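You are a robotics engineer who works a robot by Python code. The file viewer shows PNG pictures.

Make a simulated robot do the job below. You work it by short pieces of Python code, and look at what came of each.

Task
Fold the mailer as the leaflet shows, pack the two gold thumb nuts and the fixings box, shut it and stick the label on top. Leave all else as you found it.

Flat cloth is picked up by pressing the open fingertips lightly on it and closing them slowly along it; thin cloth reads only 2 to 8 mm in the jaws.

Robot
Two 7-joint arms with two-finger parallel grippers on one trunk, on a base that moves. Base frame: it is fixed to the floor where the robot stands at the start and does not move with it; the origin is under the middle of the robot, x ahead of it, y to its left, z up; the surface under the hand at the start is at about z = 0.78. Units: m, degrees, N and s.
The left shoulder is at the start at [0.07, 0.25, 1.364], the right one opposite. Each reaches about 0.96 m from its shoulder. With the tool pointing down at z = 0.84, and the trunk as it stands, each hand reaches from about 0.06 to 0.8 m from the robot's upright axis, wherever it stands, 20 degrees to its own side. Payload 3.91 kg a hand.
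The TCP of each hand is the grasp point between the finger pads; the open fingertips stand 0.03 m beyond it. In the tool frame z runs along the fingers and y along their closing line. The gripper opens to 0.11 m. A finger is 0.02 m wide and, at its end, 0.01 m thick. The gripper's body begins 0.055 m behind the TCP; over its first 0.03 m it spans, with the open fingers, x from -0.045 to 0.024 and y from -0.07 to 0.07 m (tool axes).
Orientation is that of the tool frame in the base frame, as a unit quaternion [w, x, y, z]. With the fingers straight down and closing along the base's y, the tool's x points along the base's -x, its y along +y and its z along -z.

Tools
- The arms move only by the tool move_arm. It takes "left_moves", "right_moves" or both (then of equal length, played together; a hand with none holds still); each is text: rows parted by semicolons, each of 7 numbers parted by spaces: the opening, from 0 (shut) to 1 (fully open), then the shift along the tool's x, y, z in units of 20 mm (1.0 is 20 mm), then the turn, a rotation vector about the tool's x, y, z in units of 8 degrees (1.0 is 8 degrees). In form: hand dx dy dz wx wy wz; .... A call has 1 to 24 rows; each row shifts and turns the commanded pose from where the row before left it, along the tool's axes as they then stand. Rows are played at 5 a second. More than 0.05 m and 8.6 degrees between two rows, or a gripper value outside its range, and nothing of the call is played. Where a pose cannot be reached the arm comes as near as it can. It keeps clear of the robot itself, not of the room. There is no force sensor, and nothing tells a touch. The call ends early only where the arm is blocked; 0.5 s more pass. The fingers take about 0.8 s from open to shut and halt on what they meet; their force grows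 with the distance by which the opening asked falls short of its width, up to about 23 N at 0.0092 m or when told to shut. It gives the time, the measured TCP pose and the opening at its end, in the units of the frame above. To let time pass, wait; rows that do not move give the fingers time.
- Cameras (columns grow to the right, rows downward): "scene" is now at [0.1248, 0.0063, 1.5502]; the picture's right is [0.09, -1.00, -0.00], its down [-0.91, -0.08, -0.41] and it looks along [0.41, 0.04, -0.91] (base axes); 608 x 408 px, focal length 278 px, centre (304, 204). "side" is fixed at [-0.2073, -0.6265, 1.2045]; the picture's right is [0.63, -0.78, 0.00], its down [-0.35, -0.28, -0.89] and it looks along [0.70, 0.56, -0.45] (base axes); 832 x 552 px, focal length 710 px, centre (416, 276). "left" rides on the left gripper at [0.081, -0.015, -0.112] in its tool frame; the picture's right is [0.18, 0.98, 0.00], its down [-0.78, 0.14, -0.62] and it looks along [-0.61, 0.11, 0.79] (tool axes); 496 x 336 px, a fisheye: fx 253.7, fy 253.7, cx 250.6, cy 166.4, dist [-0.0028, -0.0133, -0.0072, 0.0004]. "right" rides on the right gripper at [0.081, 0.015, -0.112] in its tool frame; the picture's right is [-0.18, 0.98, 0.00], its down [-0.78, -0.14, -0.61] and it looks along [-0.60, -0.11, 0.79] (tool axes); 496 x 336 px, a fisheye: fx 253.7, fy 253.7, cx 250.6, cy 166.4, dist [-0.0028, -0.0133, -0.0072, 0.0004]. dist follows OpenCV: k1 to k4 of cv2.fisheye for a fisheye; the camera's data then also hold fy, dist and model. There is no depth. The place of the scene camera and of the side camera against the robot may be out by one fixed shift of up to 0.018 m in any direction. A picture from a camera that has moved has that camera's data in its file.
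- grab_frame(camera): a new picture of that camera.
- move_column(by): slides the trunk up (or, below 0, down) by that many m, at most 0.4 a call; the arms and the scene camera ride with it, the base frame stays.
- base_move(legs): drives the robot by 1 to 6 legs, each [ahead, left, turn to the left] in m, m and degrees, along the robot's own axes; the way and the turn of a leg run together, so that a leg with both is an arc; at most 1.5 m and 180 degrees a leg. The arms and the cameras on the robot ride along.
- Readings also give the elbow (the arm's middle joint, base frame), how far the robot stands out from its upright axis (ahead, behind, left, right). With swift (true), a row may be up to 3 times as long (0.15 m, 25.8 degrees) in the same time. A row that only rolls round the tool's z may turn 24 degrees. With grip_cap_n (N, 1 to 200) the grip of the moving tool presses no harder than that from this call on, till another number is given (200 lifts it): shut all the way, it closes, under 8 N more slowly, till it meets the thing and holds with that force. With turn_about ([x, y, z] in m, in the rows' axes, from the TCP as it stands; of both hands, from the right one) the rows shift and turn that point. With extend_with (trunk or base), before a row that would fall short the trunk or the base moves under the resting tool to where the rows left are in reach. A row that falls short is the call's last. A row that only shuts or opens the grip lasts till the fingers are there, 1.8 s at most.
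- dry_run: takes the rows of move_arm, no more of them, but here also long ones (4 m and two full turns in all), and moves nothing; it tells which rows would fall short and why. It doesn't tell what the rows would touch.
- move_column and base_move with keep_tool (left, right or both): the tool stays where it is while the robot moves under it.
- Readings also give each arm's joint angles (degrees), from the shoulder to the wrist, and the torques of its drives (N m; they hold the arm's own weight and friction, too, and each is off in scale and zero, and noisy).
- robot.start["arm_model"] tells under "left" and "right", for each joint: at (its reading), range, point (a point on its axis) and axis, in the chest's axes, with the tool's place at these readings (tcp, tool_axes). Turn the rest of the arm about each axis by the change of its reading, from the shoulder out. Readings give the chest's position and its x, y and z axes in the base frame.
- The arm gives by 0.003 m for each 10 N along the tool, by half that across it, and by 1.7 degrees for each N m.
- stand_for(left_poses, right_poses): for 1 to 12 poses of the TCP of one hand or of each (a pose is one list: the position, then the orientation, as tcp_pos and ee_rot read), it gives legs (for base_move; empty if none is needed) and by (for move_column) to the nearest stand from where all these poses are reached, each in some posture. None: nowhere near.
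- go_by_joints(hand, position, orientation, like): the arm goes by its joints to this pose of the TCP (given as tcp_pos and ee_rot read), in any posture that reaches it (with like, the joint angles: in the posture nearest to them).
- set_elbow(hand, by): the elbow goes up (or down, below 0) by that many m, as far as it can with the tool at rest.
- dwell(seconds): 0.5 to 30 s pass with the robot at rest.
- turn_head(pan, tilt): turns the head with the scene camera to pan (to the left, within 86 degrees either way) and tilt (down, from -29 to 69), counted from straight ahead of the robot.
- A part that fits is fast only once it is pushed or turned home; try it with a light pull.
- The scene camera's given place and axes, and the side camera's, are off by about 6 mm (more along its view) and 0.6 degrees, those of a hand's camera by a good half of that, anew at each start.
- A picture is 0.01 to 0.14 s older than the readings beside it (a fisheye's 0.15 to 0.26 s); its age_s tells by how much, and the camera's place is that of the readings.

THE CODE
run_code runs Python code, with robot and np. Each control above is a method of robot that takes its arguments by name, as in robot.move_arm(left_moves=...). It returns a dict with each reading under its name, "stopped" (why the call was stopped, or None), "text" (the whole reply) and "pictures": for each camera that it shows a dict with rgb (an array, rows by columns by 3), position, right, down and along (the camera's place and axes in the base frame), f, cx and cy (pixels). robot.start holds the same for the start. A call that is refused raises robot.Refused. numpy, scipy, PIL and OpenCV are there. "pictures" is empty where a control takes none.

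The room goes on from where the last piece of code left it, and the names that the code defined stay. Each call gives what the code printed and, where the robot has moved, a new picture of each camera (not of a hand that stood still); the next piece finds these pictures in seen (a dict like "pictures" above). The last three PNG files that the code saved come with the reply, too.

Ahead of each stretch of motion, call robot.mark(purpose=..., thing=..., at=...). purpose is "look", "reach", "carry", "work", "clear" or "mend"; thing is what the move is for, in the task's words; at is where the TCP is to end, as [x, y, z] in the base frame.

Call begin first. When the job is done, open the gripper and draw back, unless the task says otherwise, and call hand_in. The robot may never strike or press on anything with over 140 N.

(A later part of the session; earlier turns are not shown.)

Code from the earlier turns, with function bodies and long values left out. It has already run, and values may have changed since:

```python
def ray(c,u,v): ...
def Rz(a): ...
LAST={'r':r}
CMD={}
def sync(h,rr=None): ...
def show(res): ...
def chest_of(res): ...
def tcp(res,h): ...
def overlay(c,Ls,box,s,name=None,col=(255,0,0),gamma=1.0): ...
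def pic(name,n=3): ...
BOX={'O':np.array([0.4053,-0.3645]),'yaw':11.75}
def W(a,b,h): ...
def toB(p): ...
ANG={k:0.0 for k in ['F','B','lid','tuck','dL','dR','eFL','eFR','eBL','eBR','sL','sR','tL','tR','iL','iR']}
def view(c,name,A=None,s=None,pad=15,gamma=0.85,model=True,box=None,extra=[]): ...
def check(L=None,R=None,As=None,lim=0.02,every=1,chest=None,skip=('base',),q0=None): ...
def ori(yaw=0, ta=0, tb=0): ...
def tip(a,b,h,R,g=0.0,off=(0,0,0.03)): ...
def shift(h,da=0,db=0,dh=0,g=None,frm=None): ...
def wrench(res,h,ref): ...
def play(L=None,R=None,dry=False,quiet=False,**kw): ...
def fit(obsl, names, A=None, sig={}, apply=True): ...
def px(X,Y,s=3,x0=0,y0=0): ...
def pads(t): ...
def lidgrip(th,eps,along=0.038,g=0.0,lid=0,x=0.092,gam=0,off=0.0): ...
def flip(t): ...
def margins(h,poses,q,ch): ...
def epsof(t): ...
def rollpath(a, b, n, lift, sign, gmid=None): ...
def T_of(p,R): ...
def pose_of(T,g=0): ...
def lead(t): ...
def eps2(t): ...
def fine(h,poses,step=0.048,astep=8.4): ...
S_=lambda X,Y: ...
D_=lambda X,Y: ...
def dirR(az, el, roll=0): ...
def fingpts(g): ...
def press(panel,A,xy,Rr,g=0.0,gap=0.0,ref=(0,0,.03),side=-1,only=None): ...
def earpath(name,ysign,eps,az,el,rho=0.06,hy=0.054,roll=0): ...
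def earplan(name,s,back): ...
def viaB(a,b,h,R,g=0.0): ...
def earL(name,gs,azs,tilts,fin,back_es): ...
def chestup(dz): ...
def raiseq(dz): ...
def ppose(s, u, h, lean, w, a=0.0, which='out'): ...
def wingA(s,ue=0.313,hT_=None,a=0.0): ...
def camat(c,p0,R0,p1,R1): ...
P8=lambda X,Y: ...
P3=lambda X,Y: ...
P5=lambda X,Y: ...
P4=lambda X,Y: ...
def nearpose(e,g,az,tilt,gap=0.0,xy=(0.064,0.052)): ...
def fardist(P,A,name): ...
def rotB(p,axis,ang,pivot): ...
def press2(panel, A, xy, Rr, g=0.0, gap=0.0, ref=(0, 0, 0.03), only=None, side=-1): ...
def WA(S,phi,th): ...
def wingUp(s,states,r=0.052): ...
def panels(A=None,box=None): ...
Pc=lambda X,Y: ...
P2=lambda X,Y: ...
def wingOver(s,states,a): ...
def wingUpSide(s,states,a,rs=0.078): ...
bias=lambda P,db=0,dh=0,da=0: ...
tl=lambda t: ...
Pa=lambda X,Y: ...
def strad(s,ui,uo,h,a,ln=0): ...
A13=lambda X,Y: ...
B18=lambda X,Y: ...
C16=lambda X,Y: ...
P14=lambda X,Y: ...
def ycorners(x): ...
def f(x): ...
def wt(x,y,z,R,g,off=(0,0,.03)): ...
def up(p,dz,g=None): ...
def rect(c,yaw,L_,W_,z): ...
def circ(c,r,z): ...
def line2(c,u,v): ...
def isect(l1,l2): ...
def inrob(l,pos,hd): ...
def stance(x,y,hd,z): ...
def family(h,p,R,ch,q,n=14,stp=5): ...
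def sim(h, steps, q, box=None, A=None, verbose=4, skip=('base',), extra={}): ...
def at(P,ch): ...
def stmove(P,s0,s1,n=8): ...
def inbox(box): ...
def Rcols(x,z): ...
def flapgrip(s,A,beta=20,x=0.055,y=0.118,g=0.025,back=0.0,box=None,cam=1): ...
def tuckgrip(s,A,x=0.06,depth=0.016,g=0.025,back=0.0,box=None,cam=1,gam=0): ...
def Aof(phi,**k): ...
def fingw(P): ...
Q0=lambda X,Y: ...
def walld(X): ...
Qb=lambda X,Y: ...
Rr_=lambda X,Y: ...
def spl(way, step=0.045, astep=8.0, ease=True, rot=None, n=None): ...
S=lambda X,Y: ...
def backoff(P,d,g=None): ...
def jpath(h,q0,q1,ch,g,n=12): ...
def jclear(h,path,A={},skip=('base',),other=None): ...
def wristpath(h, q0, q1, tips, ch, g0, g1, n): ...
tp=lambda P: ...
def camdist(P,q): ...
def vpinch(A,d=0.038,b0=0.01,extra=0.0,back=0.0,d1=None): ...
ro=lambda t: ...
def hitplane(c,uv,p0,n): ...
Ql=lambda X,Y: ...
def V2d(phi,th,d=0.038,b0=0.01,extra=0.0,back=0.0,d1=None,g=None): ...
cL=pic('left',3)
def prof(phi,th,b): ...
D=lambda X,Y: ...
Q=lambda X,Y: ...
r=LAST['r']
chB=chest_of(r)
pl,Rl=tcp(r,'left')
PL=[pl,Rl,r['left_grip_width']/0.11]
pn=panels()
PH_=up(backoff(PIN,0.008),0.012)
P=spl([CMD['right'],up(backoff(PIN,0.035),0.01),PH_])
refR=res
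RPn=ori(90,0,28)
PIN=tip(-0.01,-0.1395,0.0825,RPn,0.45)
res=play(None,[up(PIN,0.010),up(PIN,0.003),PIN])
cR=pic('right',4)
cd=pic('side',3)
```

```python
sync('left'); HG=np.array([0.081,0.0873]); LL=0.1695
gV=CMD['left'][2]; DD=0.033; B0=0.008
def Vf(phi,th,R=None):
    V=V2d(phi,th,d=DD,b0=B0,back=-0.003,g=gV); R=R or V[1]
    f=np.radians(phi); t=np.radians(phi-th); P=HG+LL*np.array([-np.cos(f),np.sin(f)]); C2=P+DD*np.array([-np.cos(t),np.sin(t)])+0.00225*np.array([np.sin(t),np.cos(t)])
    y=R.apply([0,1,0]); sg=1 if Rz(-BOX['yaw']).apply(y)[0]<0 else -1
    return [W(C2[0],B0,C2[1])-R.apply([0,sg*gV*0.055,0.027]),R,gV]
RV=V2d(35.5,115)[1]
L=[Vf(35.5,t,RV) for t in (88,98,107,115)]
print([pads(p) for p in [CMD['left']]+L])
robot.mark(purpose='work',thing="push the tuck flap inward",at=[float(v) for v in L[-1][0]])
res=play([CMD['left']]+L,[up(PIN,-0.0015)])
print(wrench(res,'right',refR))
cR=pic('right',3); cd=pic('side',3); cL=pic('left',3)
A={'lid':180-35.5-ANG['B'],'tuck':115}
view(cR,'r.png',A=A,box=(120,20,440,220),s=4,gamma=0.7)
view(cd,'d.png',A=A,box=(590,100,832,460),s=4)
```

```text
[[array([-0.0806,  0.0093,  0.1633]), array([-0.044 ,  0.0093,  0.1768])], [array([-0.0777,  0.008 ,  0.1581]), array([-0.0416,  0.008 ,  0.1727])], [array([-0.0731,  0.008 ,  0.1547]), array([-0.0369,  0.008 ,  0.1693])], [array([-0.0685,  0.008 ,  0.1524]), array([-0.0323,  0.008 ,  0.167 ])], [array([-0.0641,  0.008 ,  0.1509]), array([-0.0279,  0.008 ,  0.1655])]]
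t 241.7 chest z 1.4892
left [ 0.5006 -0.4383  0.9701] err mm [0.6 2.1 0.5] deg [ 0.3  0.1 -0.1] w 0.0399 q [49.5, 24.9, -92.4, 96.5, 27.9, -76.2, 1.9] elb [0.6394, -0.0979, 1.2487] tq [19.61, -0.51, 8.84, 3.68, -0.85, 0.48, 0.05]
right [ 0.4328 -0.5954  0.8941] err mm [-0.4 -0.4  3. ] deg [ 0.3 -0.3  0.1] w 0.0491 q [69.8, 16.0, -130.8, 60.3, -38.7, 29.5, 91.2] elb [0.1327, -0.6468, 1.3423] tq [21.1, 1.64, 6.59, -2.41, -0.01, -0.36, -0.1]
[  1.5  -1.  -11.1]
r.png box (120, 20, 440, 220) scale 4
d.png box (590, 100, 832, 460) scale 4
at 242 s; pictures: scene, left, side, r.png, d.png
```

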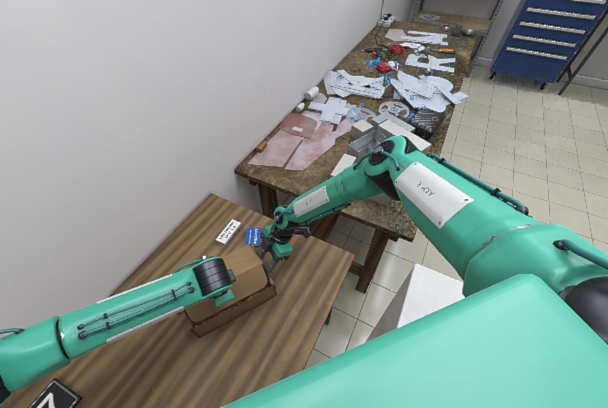

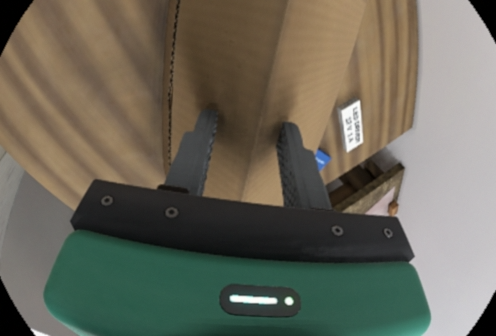

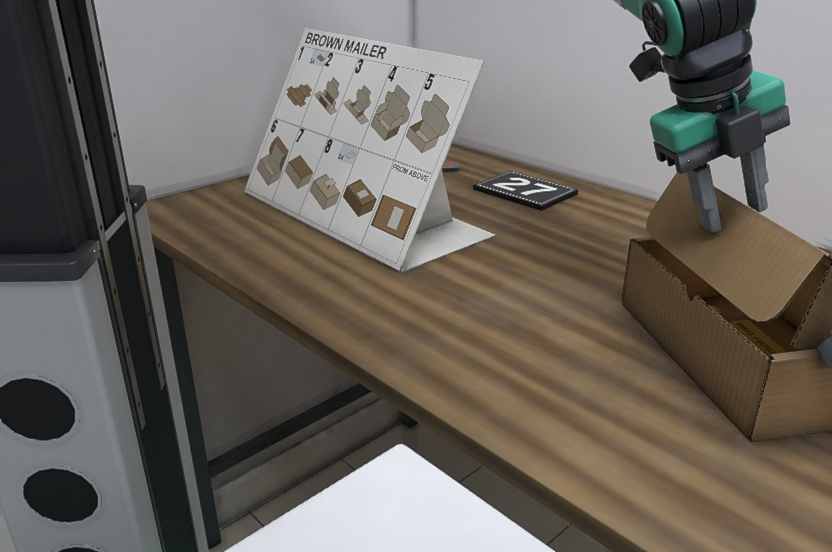

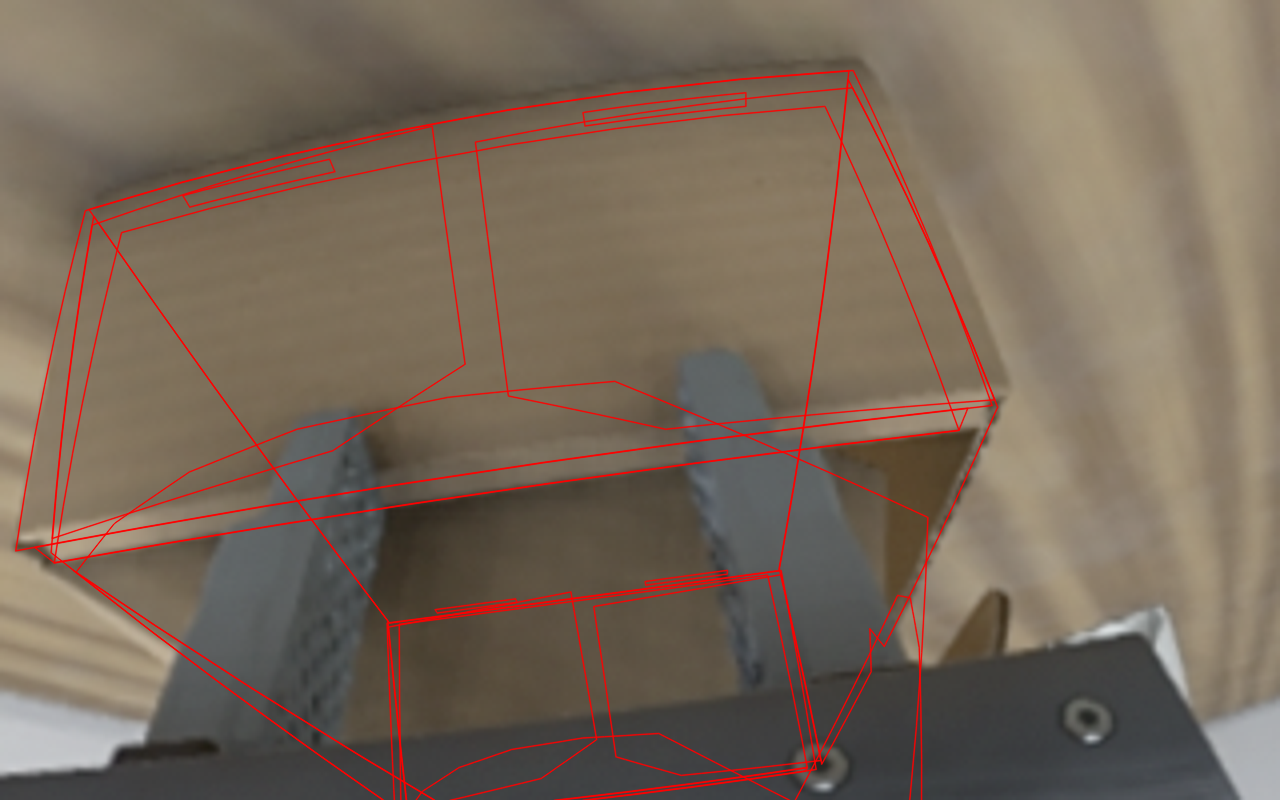

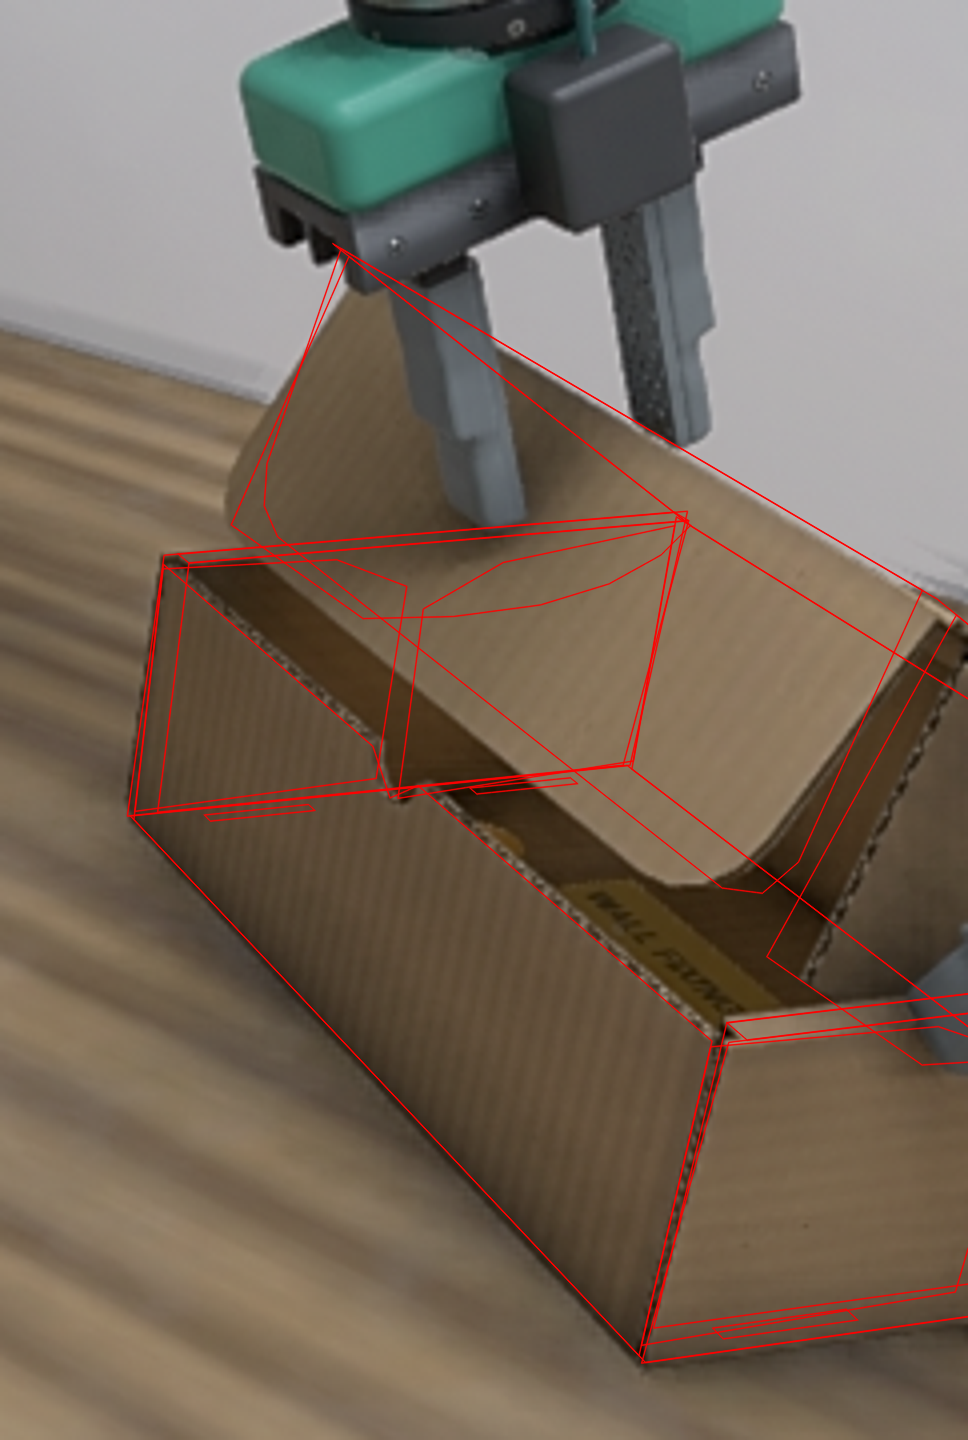

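```python
D=lambda X,Y: px(X,Y,4,590,100); Q=lambda X,Y: px(X,Y,4,120,20)
obs=[(cd,'F',(.0875,-.13),D(167,560)),(cd,'F',(0,-.13),D(131,812)),(cd,'F',(.0875,.13),D(722,1036)),(cd,'F',(0,.13),D(648,1355)),(cd,'F',(.078,0),D(402,800)),
(cd,'tuck',(0,-.1175),D(940,624)),(cd,'tuck',(.076,.112),D(227,503)),(cd,'tuck',(.076,-.112),D(715,882)),(cd,'dR',(.079,.134),D(806,985)),
(cR,'tuck',(.078,.108),Q(1000,592)),(cR,'dR',(.079,.134),Q(882,468)),(cR,'lid',(0,-.122),Q(52,566))]
fit(obs,['x','y','F','lid','tuck','B'])
PHI=180-ANG['B']-ANG['lid']; print('phi',PHI)
pn=panels(); print('apex',toB(pn['Mtuck'][:3,3]).round(4),'tip',toB((pn['Mtuck']@[.081,0,-.00225,1])[:3]).round(4),'hinge',toB(pn['Mlid'][:3,3]).round(4),'F top in',toB((pn['MF']@[.0875,0,.00225,1])[:3]).round(4))
print(pads([*tcp(res,'left'),gV]))
view(cL,'l.png',box=(130,0,380,220),s=5)
view(cd,'d.png',box=(590,100,832,460),s=4)
```

```text
{'x': np.float64(-1.5), 'y': np.float64(-2.1), 'F': np.float64(0.6), 'lid': np.float64(7.6), 'tuck': np.float64(16.9), 'B': np.float64(-4.8)} res [  0.8   1.7   1.7   2.8   0.3   2.6  -0.5   1.8  -1.    0.4  -0.3  -1.3
  -1.1   2.5  -0.8   5.9  -2.4  -0.3 -42.8  54.2  -0.4   3.3  -4.6   1.1]
{'O': array([ 0.53744438, -0.48519822]), 'yaw': np.float64(-39.65193677152338)} {'F': 89, 'B': 89, 'lid': 58, 'tuck': 98, 'dL': 90, 'dR': 90, 'eFL': 90, 'eFR': 90, 'eBL': 90, 'eBR': 90, 'sL': 89, 'sR': 90, 'tL': 90, 'tR': 90, 'iL': 91, 'iR': 90, 'dz': -2}
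phi 33.07046248762358
apex [-0.0533 -0.      0.1797] tip [-0.0892 -0.      0.107 ] hinge [ 0.0883 -0.      0.0875] F top in [-0.0864  0.      0.086 ]
[array([-0.0653,  0.0127,  0.1514]), array([-0.0291,  0.0126,  0.1658])]
l.png box (130, 0, 380, 220) scale 5
d.png box (590, 100, 832, 460) scale 4
at 242 s; pictures: l.png, d.png
```

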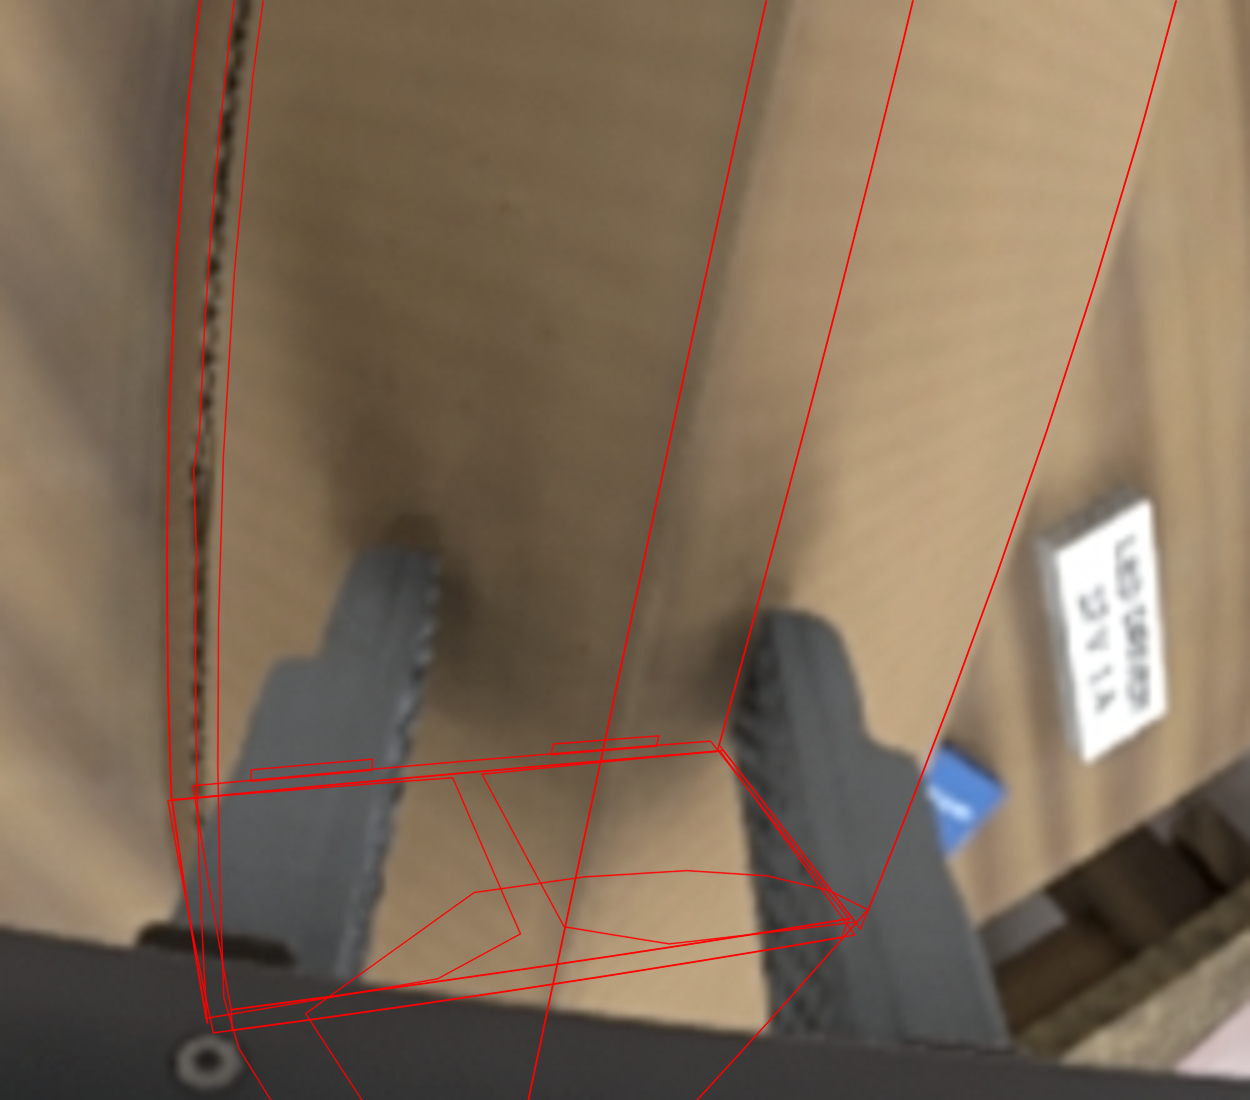

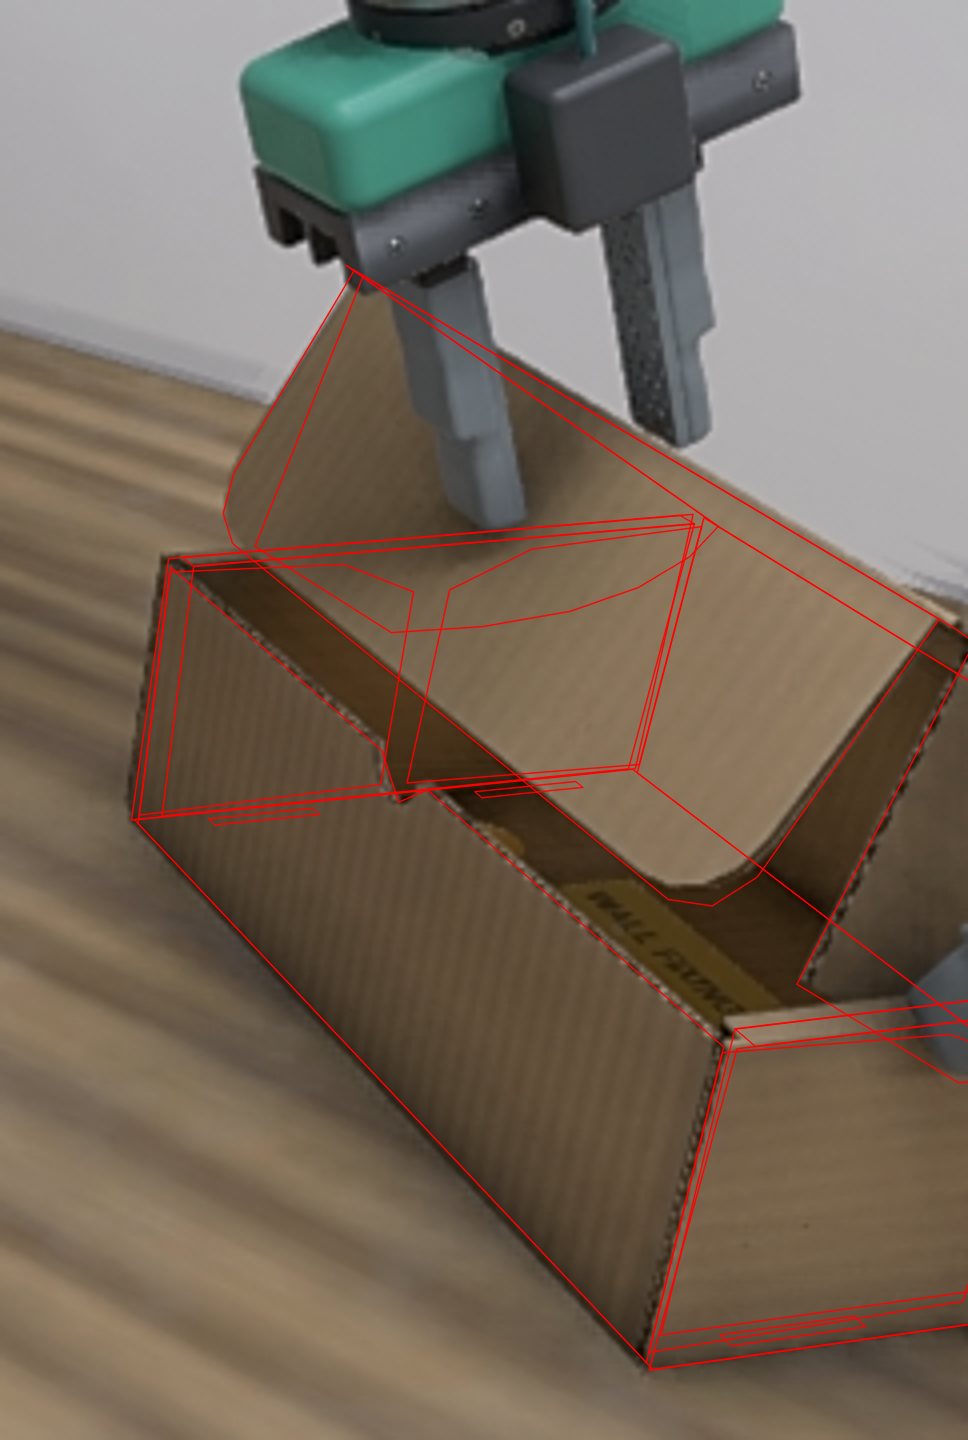

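```python
BOX['O']=np.array([0.5385,-0.484])
p1=shift('left',da=0.0085,dh=-0.002)
piv=(0.091,0,0.0875)
L=[shift('left',da=0.0045,dh=-0.001),p1,rotB(p1,[0,1,0],-3.5,piv),rotB(p1,[0,1,0],-7,piv)]
print([pads(p) for p in L])
refL=res
robot.mark(purpose='work',thing="shut the lid, tuck flap inside",at=[float(v) for v in L[-1][0]])
res=play(L,None)
print(wrench(res,'right',refR),wrench(res,'left',refL))
cR=pic('right',3); cd=pic('side',3); cL=pic('left',3)
overlay(cL,[],(130,0,380,220),5,'l.png',gamma=0.7)
overlay(cd,[],(590,100,832,460),4,'d.png',gamma=0.7)
```

```text
[[array([-0.0598,  0.009 ,  0.1499]), array([-0.0237,  0.009 ,  0.1645])], [array([-0.0558,  0.009 ,  0.1489]), array([-0.0197,  0.009 ,  0.1635])], [array([-0.0593,  0.009 ,  0.1398]), array([-0.0241,  0.009 ,  0.1566])], [array([-0.0622,  0.009 ,  0.1306]), array([-0.0281,  0.009 ,  0.1495])]]
t 242.9 chest z 1.4893
left [ 0.4982 -0.4374  0.9499] err mm [-0.1  1.6  0. ] deg [ 0.3 -0.1 -0.1] w 0.0402 q [46.9, 24.0, -94.8, 95.2, 17.1, -75.3, 6.7] elb [0.6327, -0.0932, 1.2358] tq [18.37, 1.08, 8.28, 3.41, -0.97, 0.16, 0.12]
right [ 0.4347 -0.5948  0.8942] err mm [1.5 0.2 3.1] deg [ 0.  -0.8 -0.2] w 0.0492 q [69.6, 16.1, -130.5, 60.3, -38.8, 29.0, 90.9] elb [0.1304, -0.6478, 1.3418] tq [19.9, 1.02, 6.31, -2.05, 0.16, 0.19, -0.12]
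[ -0.5  -0.6 -10.8] [ 0.   1.7 -1. ]
at 243 s; pictures: scene, left, side, l.png, d.png
```

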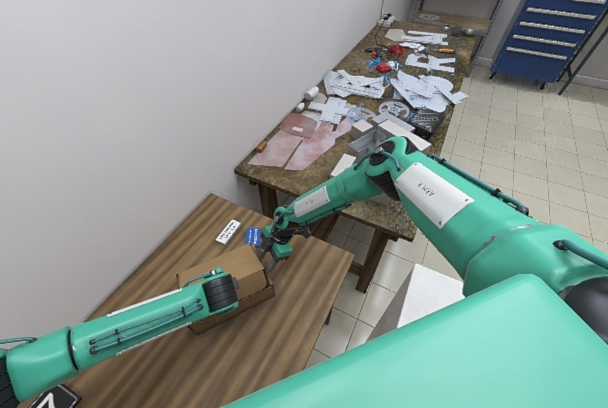

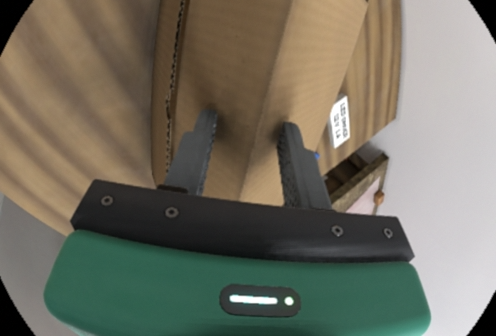

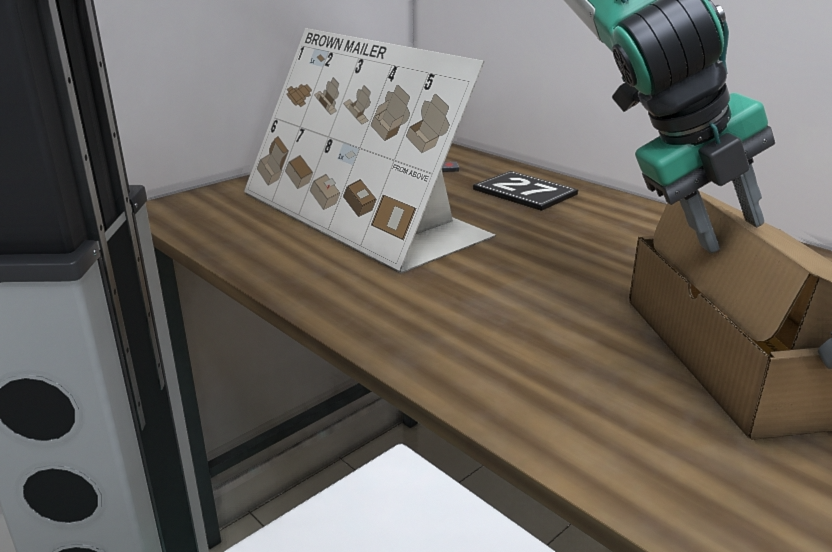

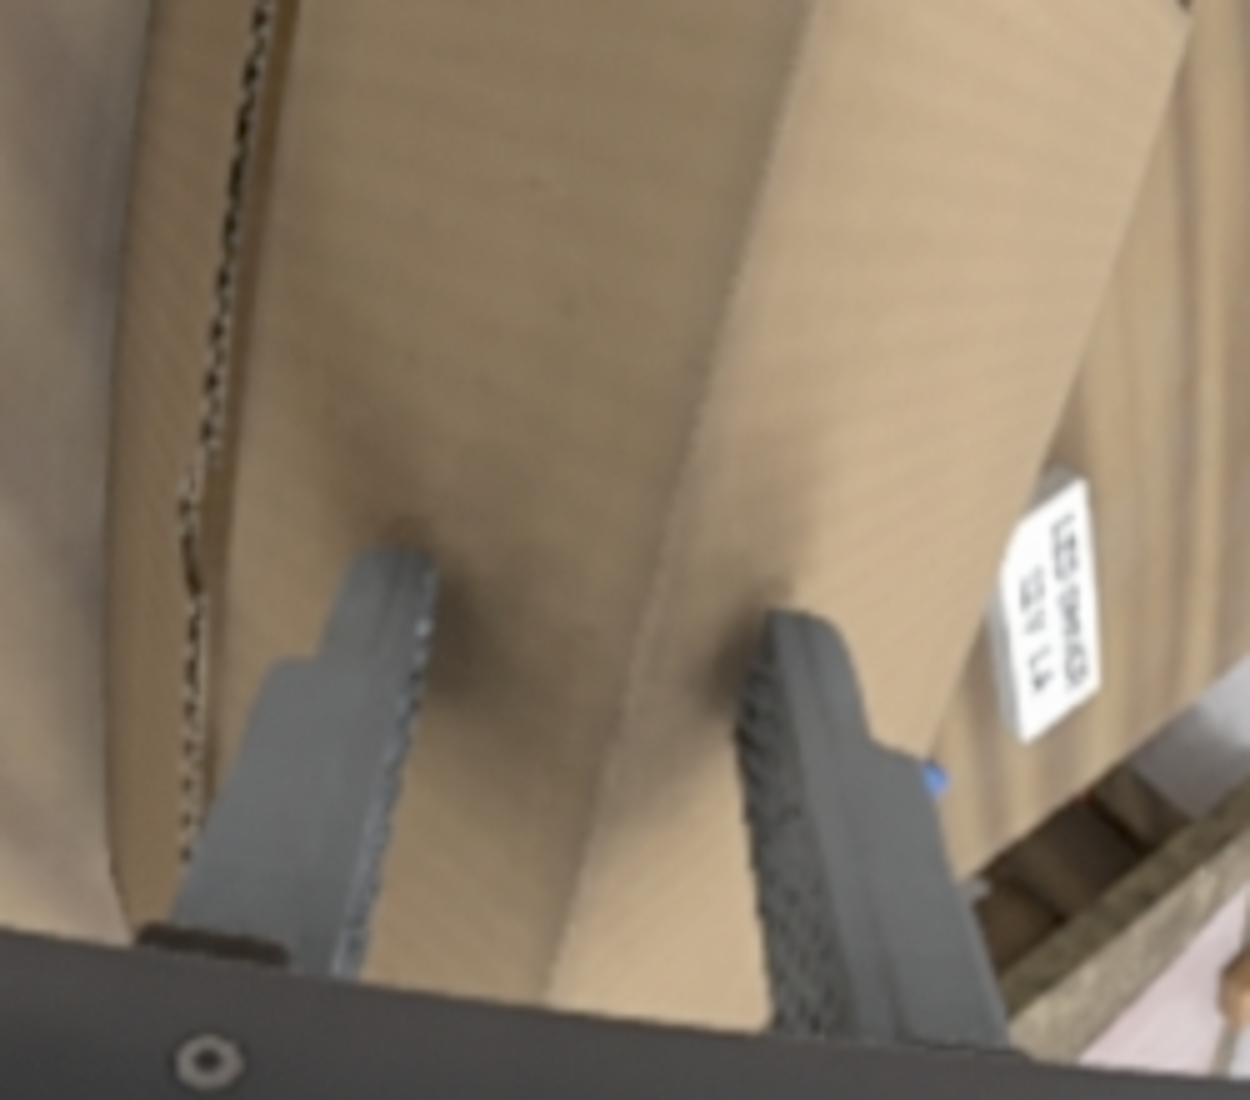

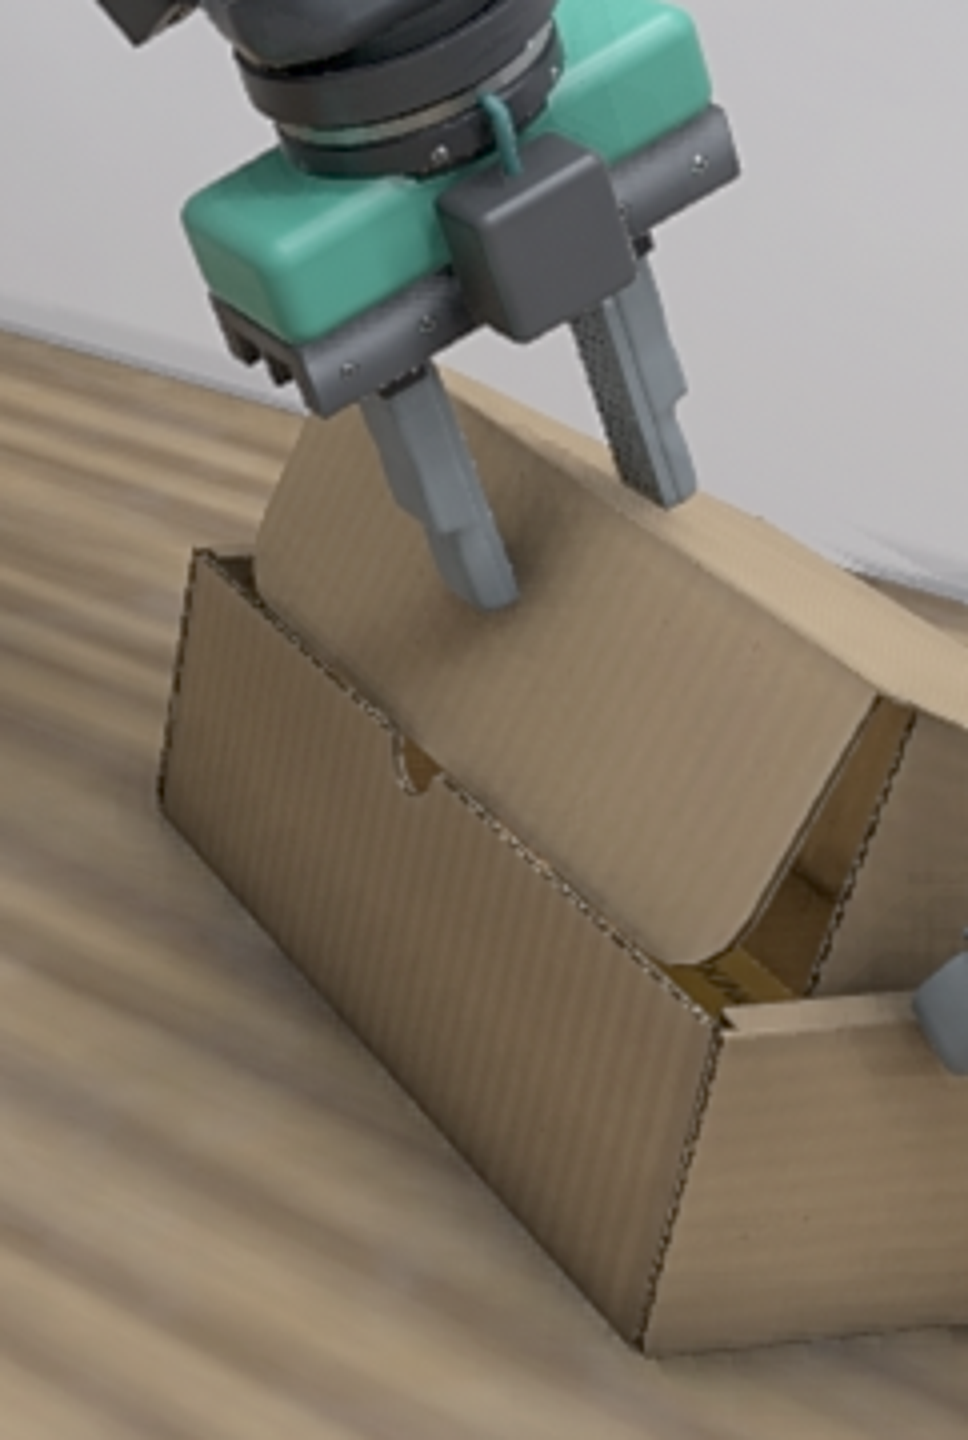

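```python
D=lambda X,Y: px(X,Y,4,590,100); Q=lambda X,Y: px(X,Y,5,130,0)
cs=pic('scene',3)
obs=[(cd,'F',(.0875,-.13),D(203,553)),(cd,'F',(0,-.13),D(163,803)),(cd,'F',(.0875,.13),D(720,1026)),(cd,'F',(0,.13),D(644,1346)),(cd,'F',(.078,0),D(418,795)),
(cd,'tuck',(0,-.1175),D(882,695)),(cd,'dR',(0,.162),D(912,710)),(cd,'tuck',(.076,.112),D(257,572)),(cd,'tuck',(.0765,-.112),D(703,963)),(cd,'tuck',(.081,-.101),D(668,963)),(cL,'F',(.078,0),Q(186,535))]
fit(obs,['x','y','yaw','F','lid','tuck','B'])
PHI=180-ANG['B']-ANG['lid']; print('phi',PHI)
pn=panels(); print('apex',toB(pn['Mtuck'][:3,3]).round(4),'tip',toB((pn['Mtuck']@[.081,0,-.00225,1])[:3]).round(4),'hinge',toB(pn['Mlid'][:3,3]).round(4),'F top in',toB((pn['MF']@[.0875,0,.00225,1])[:3]).round(4))
print(pads([*tcp(res,'left'),gV]))
# direct: tip edge from two cameras; wall edge from two cameras
def linefrom(views):
    Ns=[];cs_=[]
    for c,p,q in views:
        n=np.cross(ray(c,*p),ray(c,*q)); n/=np.linalg.norm(n); Ns.append(n); cs_.append(n@c['position'])
    out=[]
    for b in (-0.08,0,0.08):
        e=Rz(BOX['yaw']).apply([0,1,0]); out.append(toB(np.linalg.solve(np.array(Ns+[e]),cs_+[e@W(0,b,0)])).round(4))
    return out
print('tip',linefrom([(cL,Q(296,20),Q(218,760)),(cd,D(410,730),D(640,945))]))
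print('wall',linefrom([(cL,Q(262,20),Q(192,780)),(cd,D(260,607),D(660,970))]))
view(cL,'l.png',box=(130,0,380,220),s=5)
view(cd,'d.png',box=(620,190,832,400),s=6,model=False,gamma=0.7)
view(cR,'r.png',box=(120,20,440,220),s=4,gamma=0.7)
```

```text
{'x': np.float64(4.3), 'y': np.float64(-5.0), 'yaw': np.float64(-2.2), 'F': np.float64(0.2), 'lid': np.float64(6.9), 'tuck': np.float64(4.0), 'B': np.float64(-0.4)} res [-0.4  1.4  1.   2.7 -0.1  2.4 -0.6  1.1 -0.9 -0.7 -0.6 -2.   1.2 -0.6
 -0.8 -0.2  0.4  3.7 -0.1  1.5  2.6 -6.1]
{'O': array([ 0.54280069, -0.48901152]), 'yaw': np.float64(-41.87229103215141)} {'F': 89, 'B': 88, 'lid': 65, 'tuck': 102, 'dL': 90, 'dR': 90, 'eFL': 90, 'eFR': 90, 'eBL': 90, 'eBR': 90, 'sL': 89, 'sR': 90, 'tL': 90, 'tR': 90, 'iL': 91, 'iR': 90, 'dz': -2}
phi 26.55331550963284
apex [-0.0623 -0.      0.163 ] tip [-0.0843 -0.      0.085 ] hinge [ 0.0889 -0.      0.0875] F top in [-0.0861 -0.      0.086 ]
[array([-0.0702,  0.0087,  0.1306]), array([-0.0361,  0.0099,  0.1495])]
tip [array([-0.0857, -0.08  ,  0.0876]), array([-0.0859, -0.    ,  0.0889]), array([-0.0861,  0.08  ,  0.0901])]
wall [array([-0.091 , -0.08  ,  0.0905]), array([-0.0907,  0.    ,  0.09  ]), array([-0.0905,  0.08  ,  0.0894])]
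l.png box (130, 0, 380, 220) scale 5
d.png box (620, 190, 832, 400) scale 6
r.png box (120, 20, 440, 220) scale 4
at 243 s; pictures: l.png, d.png, r.png
```

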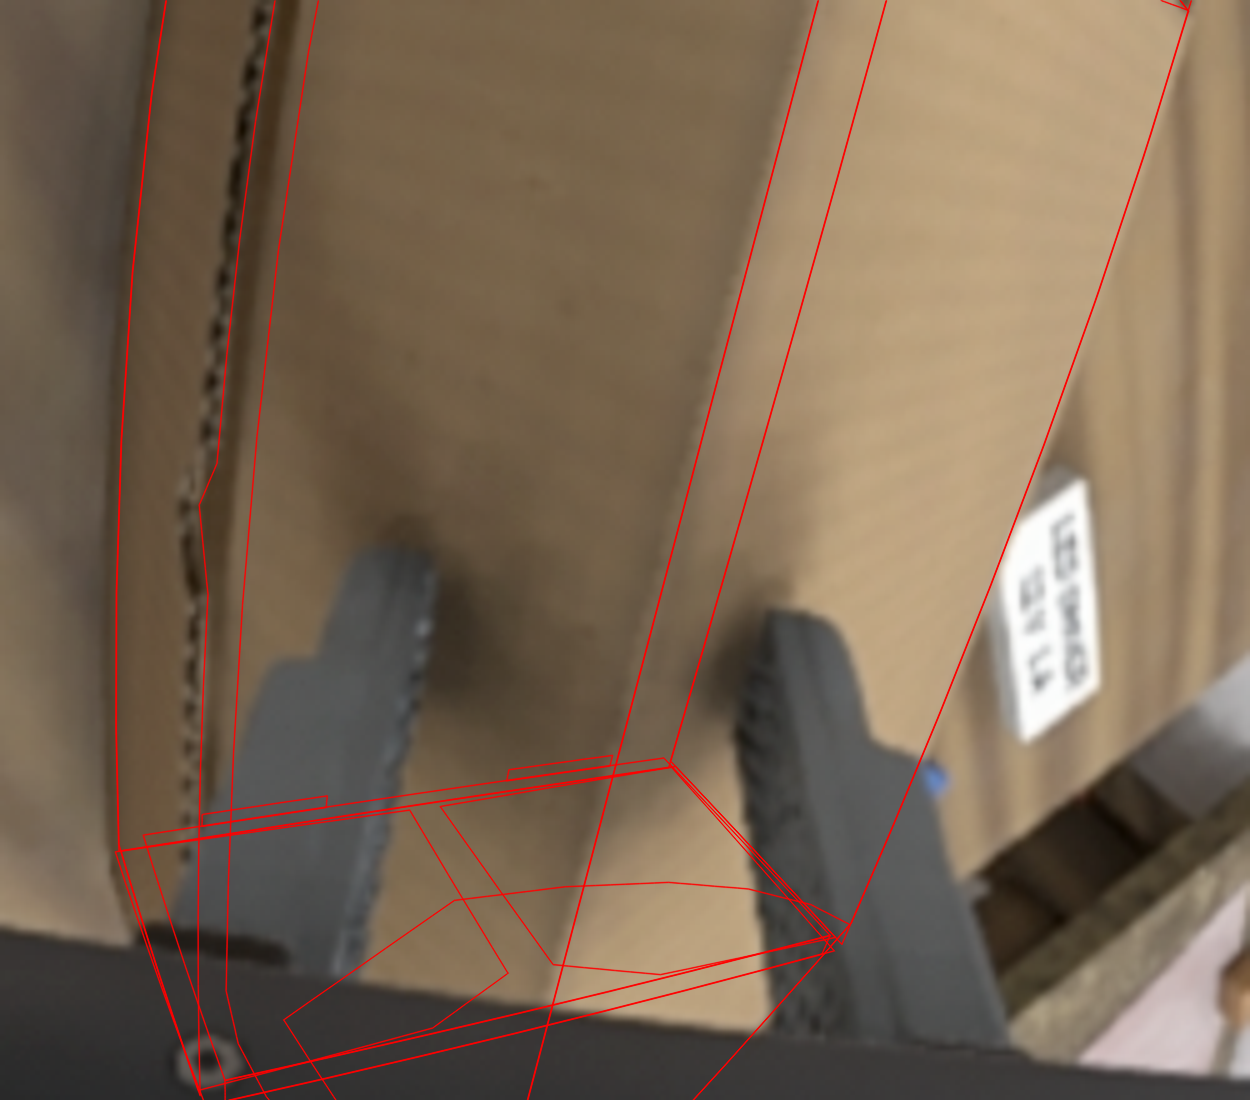

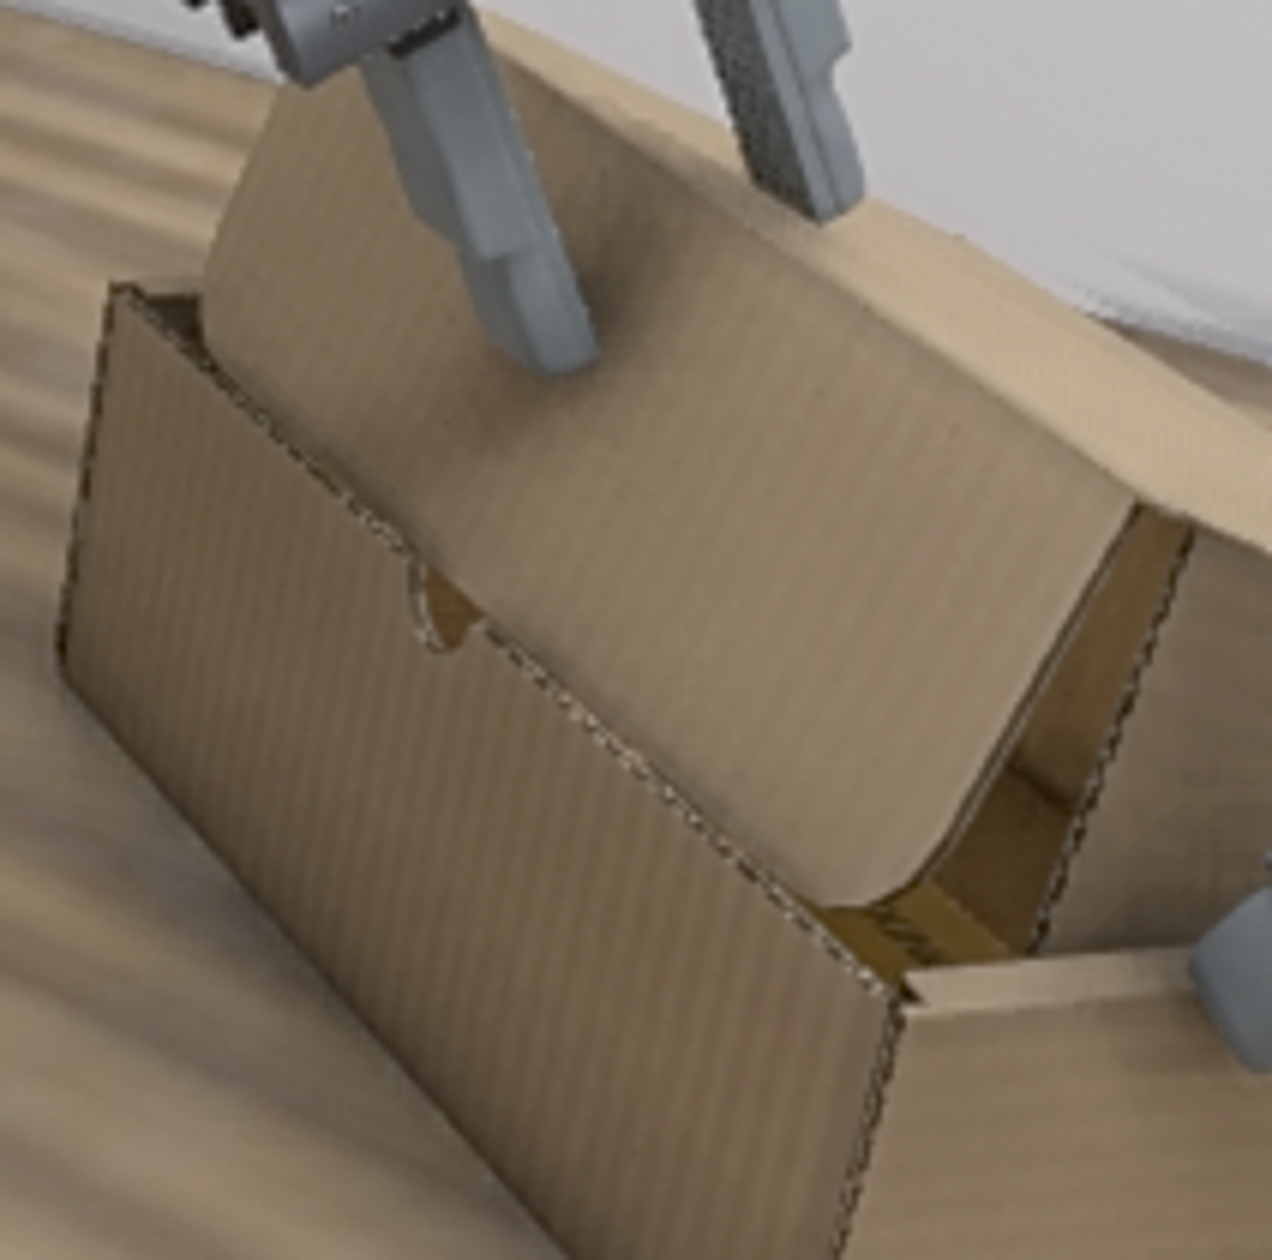

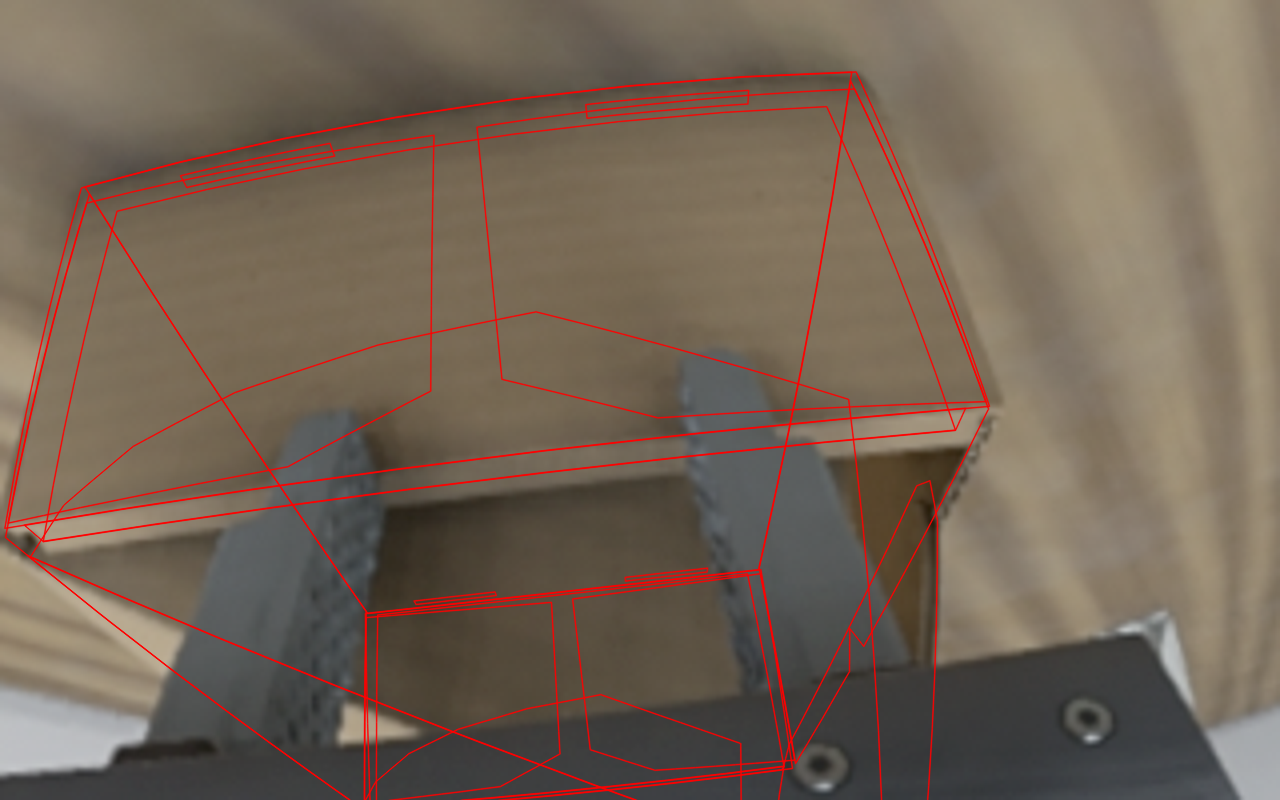

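```python
import inspect
cs=pic('side',3); cl=pic('left',3); cr=pic('right',3); cc=pic('scene',3)
view(cs,'a.png',model=False,pad=40)
overlay(cl,[],(0,0,496,336),3,'b.png',gamma=0.8)
overlay(cr,[],(0,0,496,336),3,'c.png',gamma=0.8)
show(LAST['r'])
print(pads(CMD['left']), CMD['left'][2])
```

```text
a.png box (590, 139, 832, 479) scale 3
t 242.9 chest z 1.4893
left [ 0.4982 -0.4374  0.9499] err mm [-0.1  1.6  0. ] deg [ 0.3 -0.1 -0.1] w 0.0402 q [46.9, 24.0, -94.8, 95.2, 17.1, -75.3, 6.7] elb [0.6327, -0.0932, 1.2358] tq [18.37, 1.08, 8.28, 3.41, -0.97, 0.16, 0.12]
right [ 0.4347 -0.5948  0.8942] err mm [1.5 0.2 3.1] deg [ 0.  -0.8 -0.2] w 0.0492 q [69.6, 16.1, -130.5, 60.3, -38.8, 29.0, 90.9] elb [0.1304, -0.6478, 1.3418] tq [19.9, 1.02, 6.31, -2.05, 0.16, 0.19, -0.12]
[array([-0.0691,  0.0074,  0.1306]), array([-0.035 ,  0.0087,  0.1495])] 0.35454545454545455
at 243 s; pictures: a.png, b.png, c.png
```

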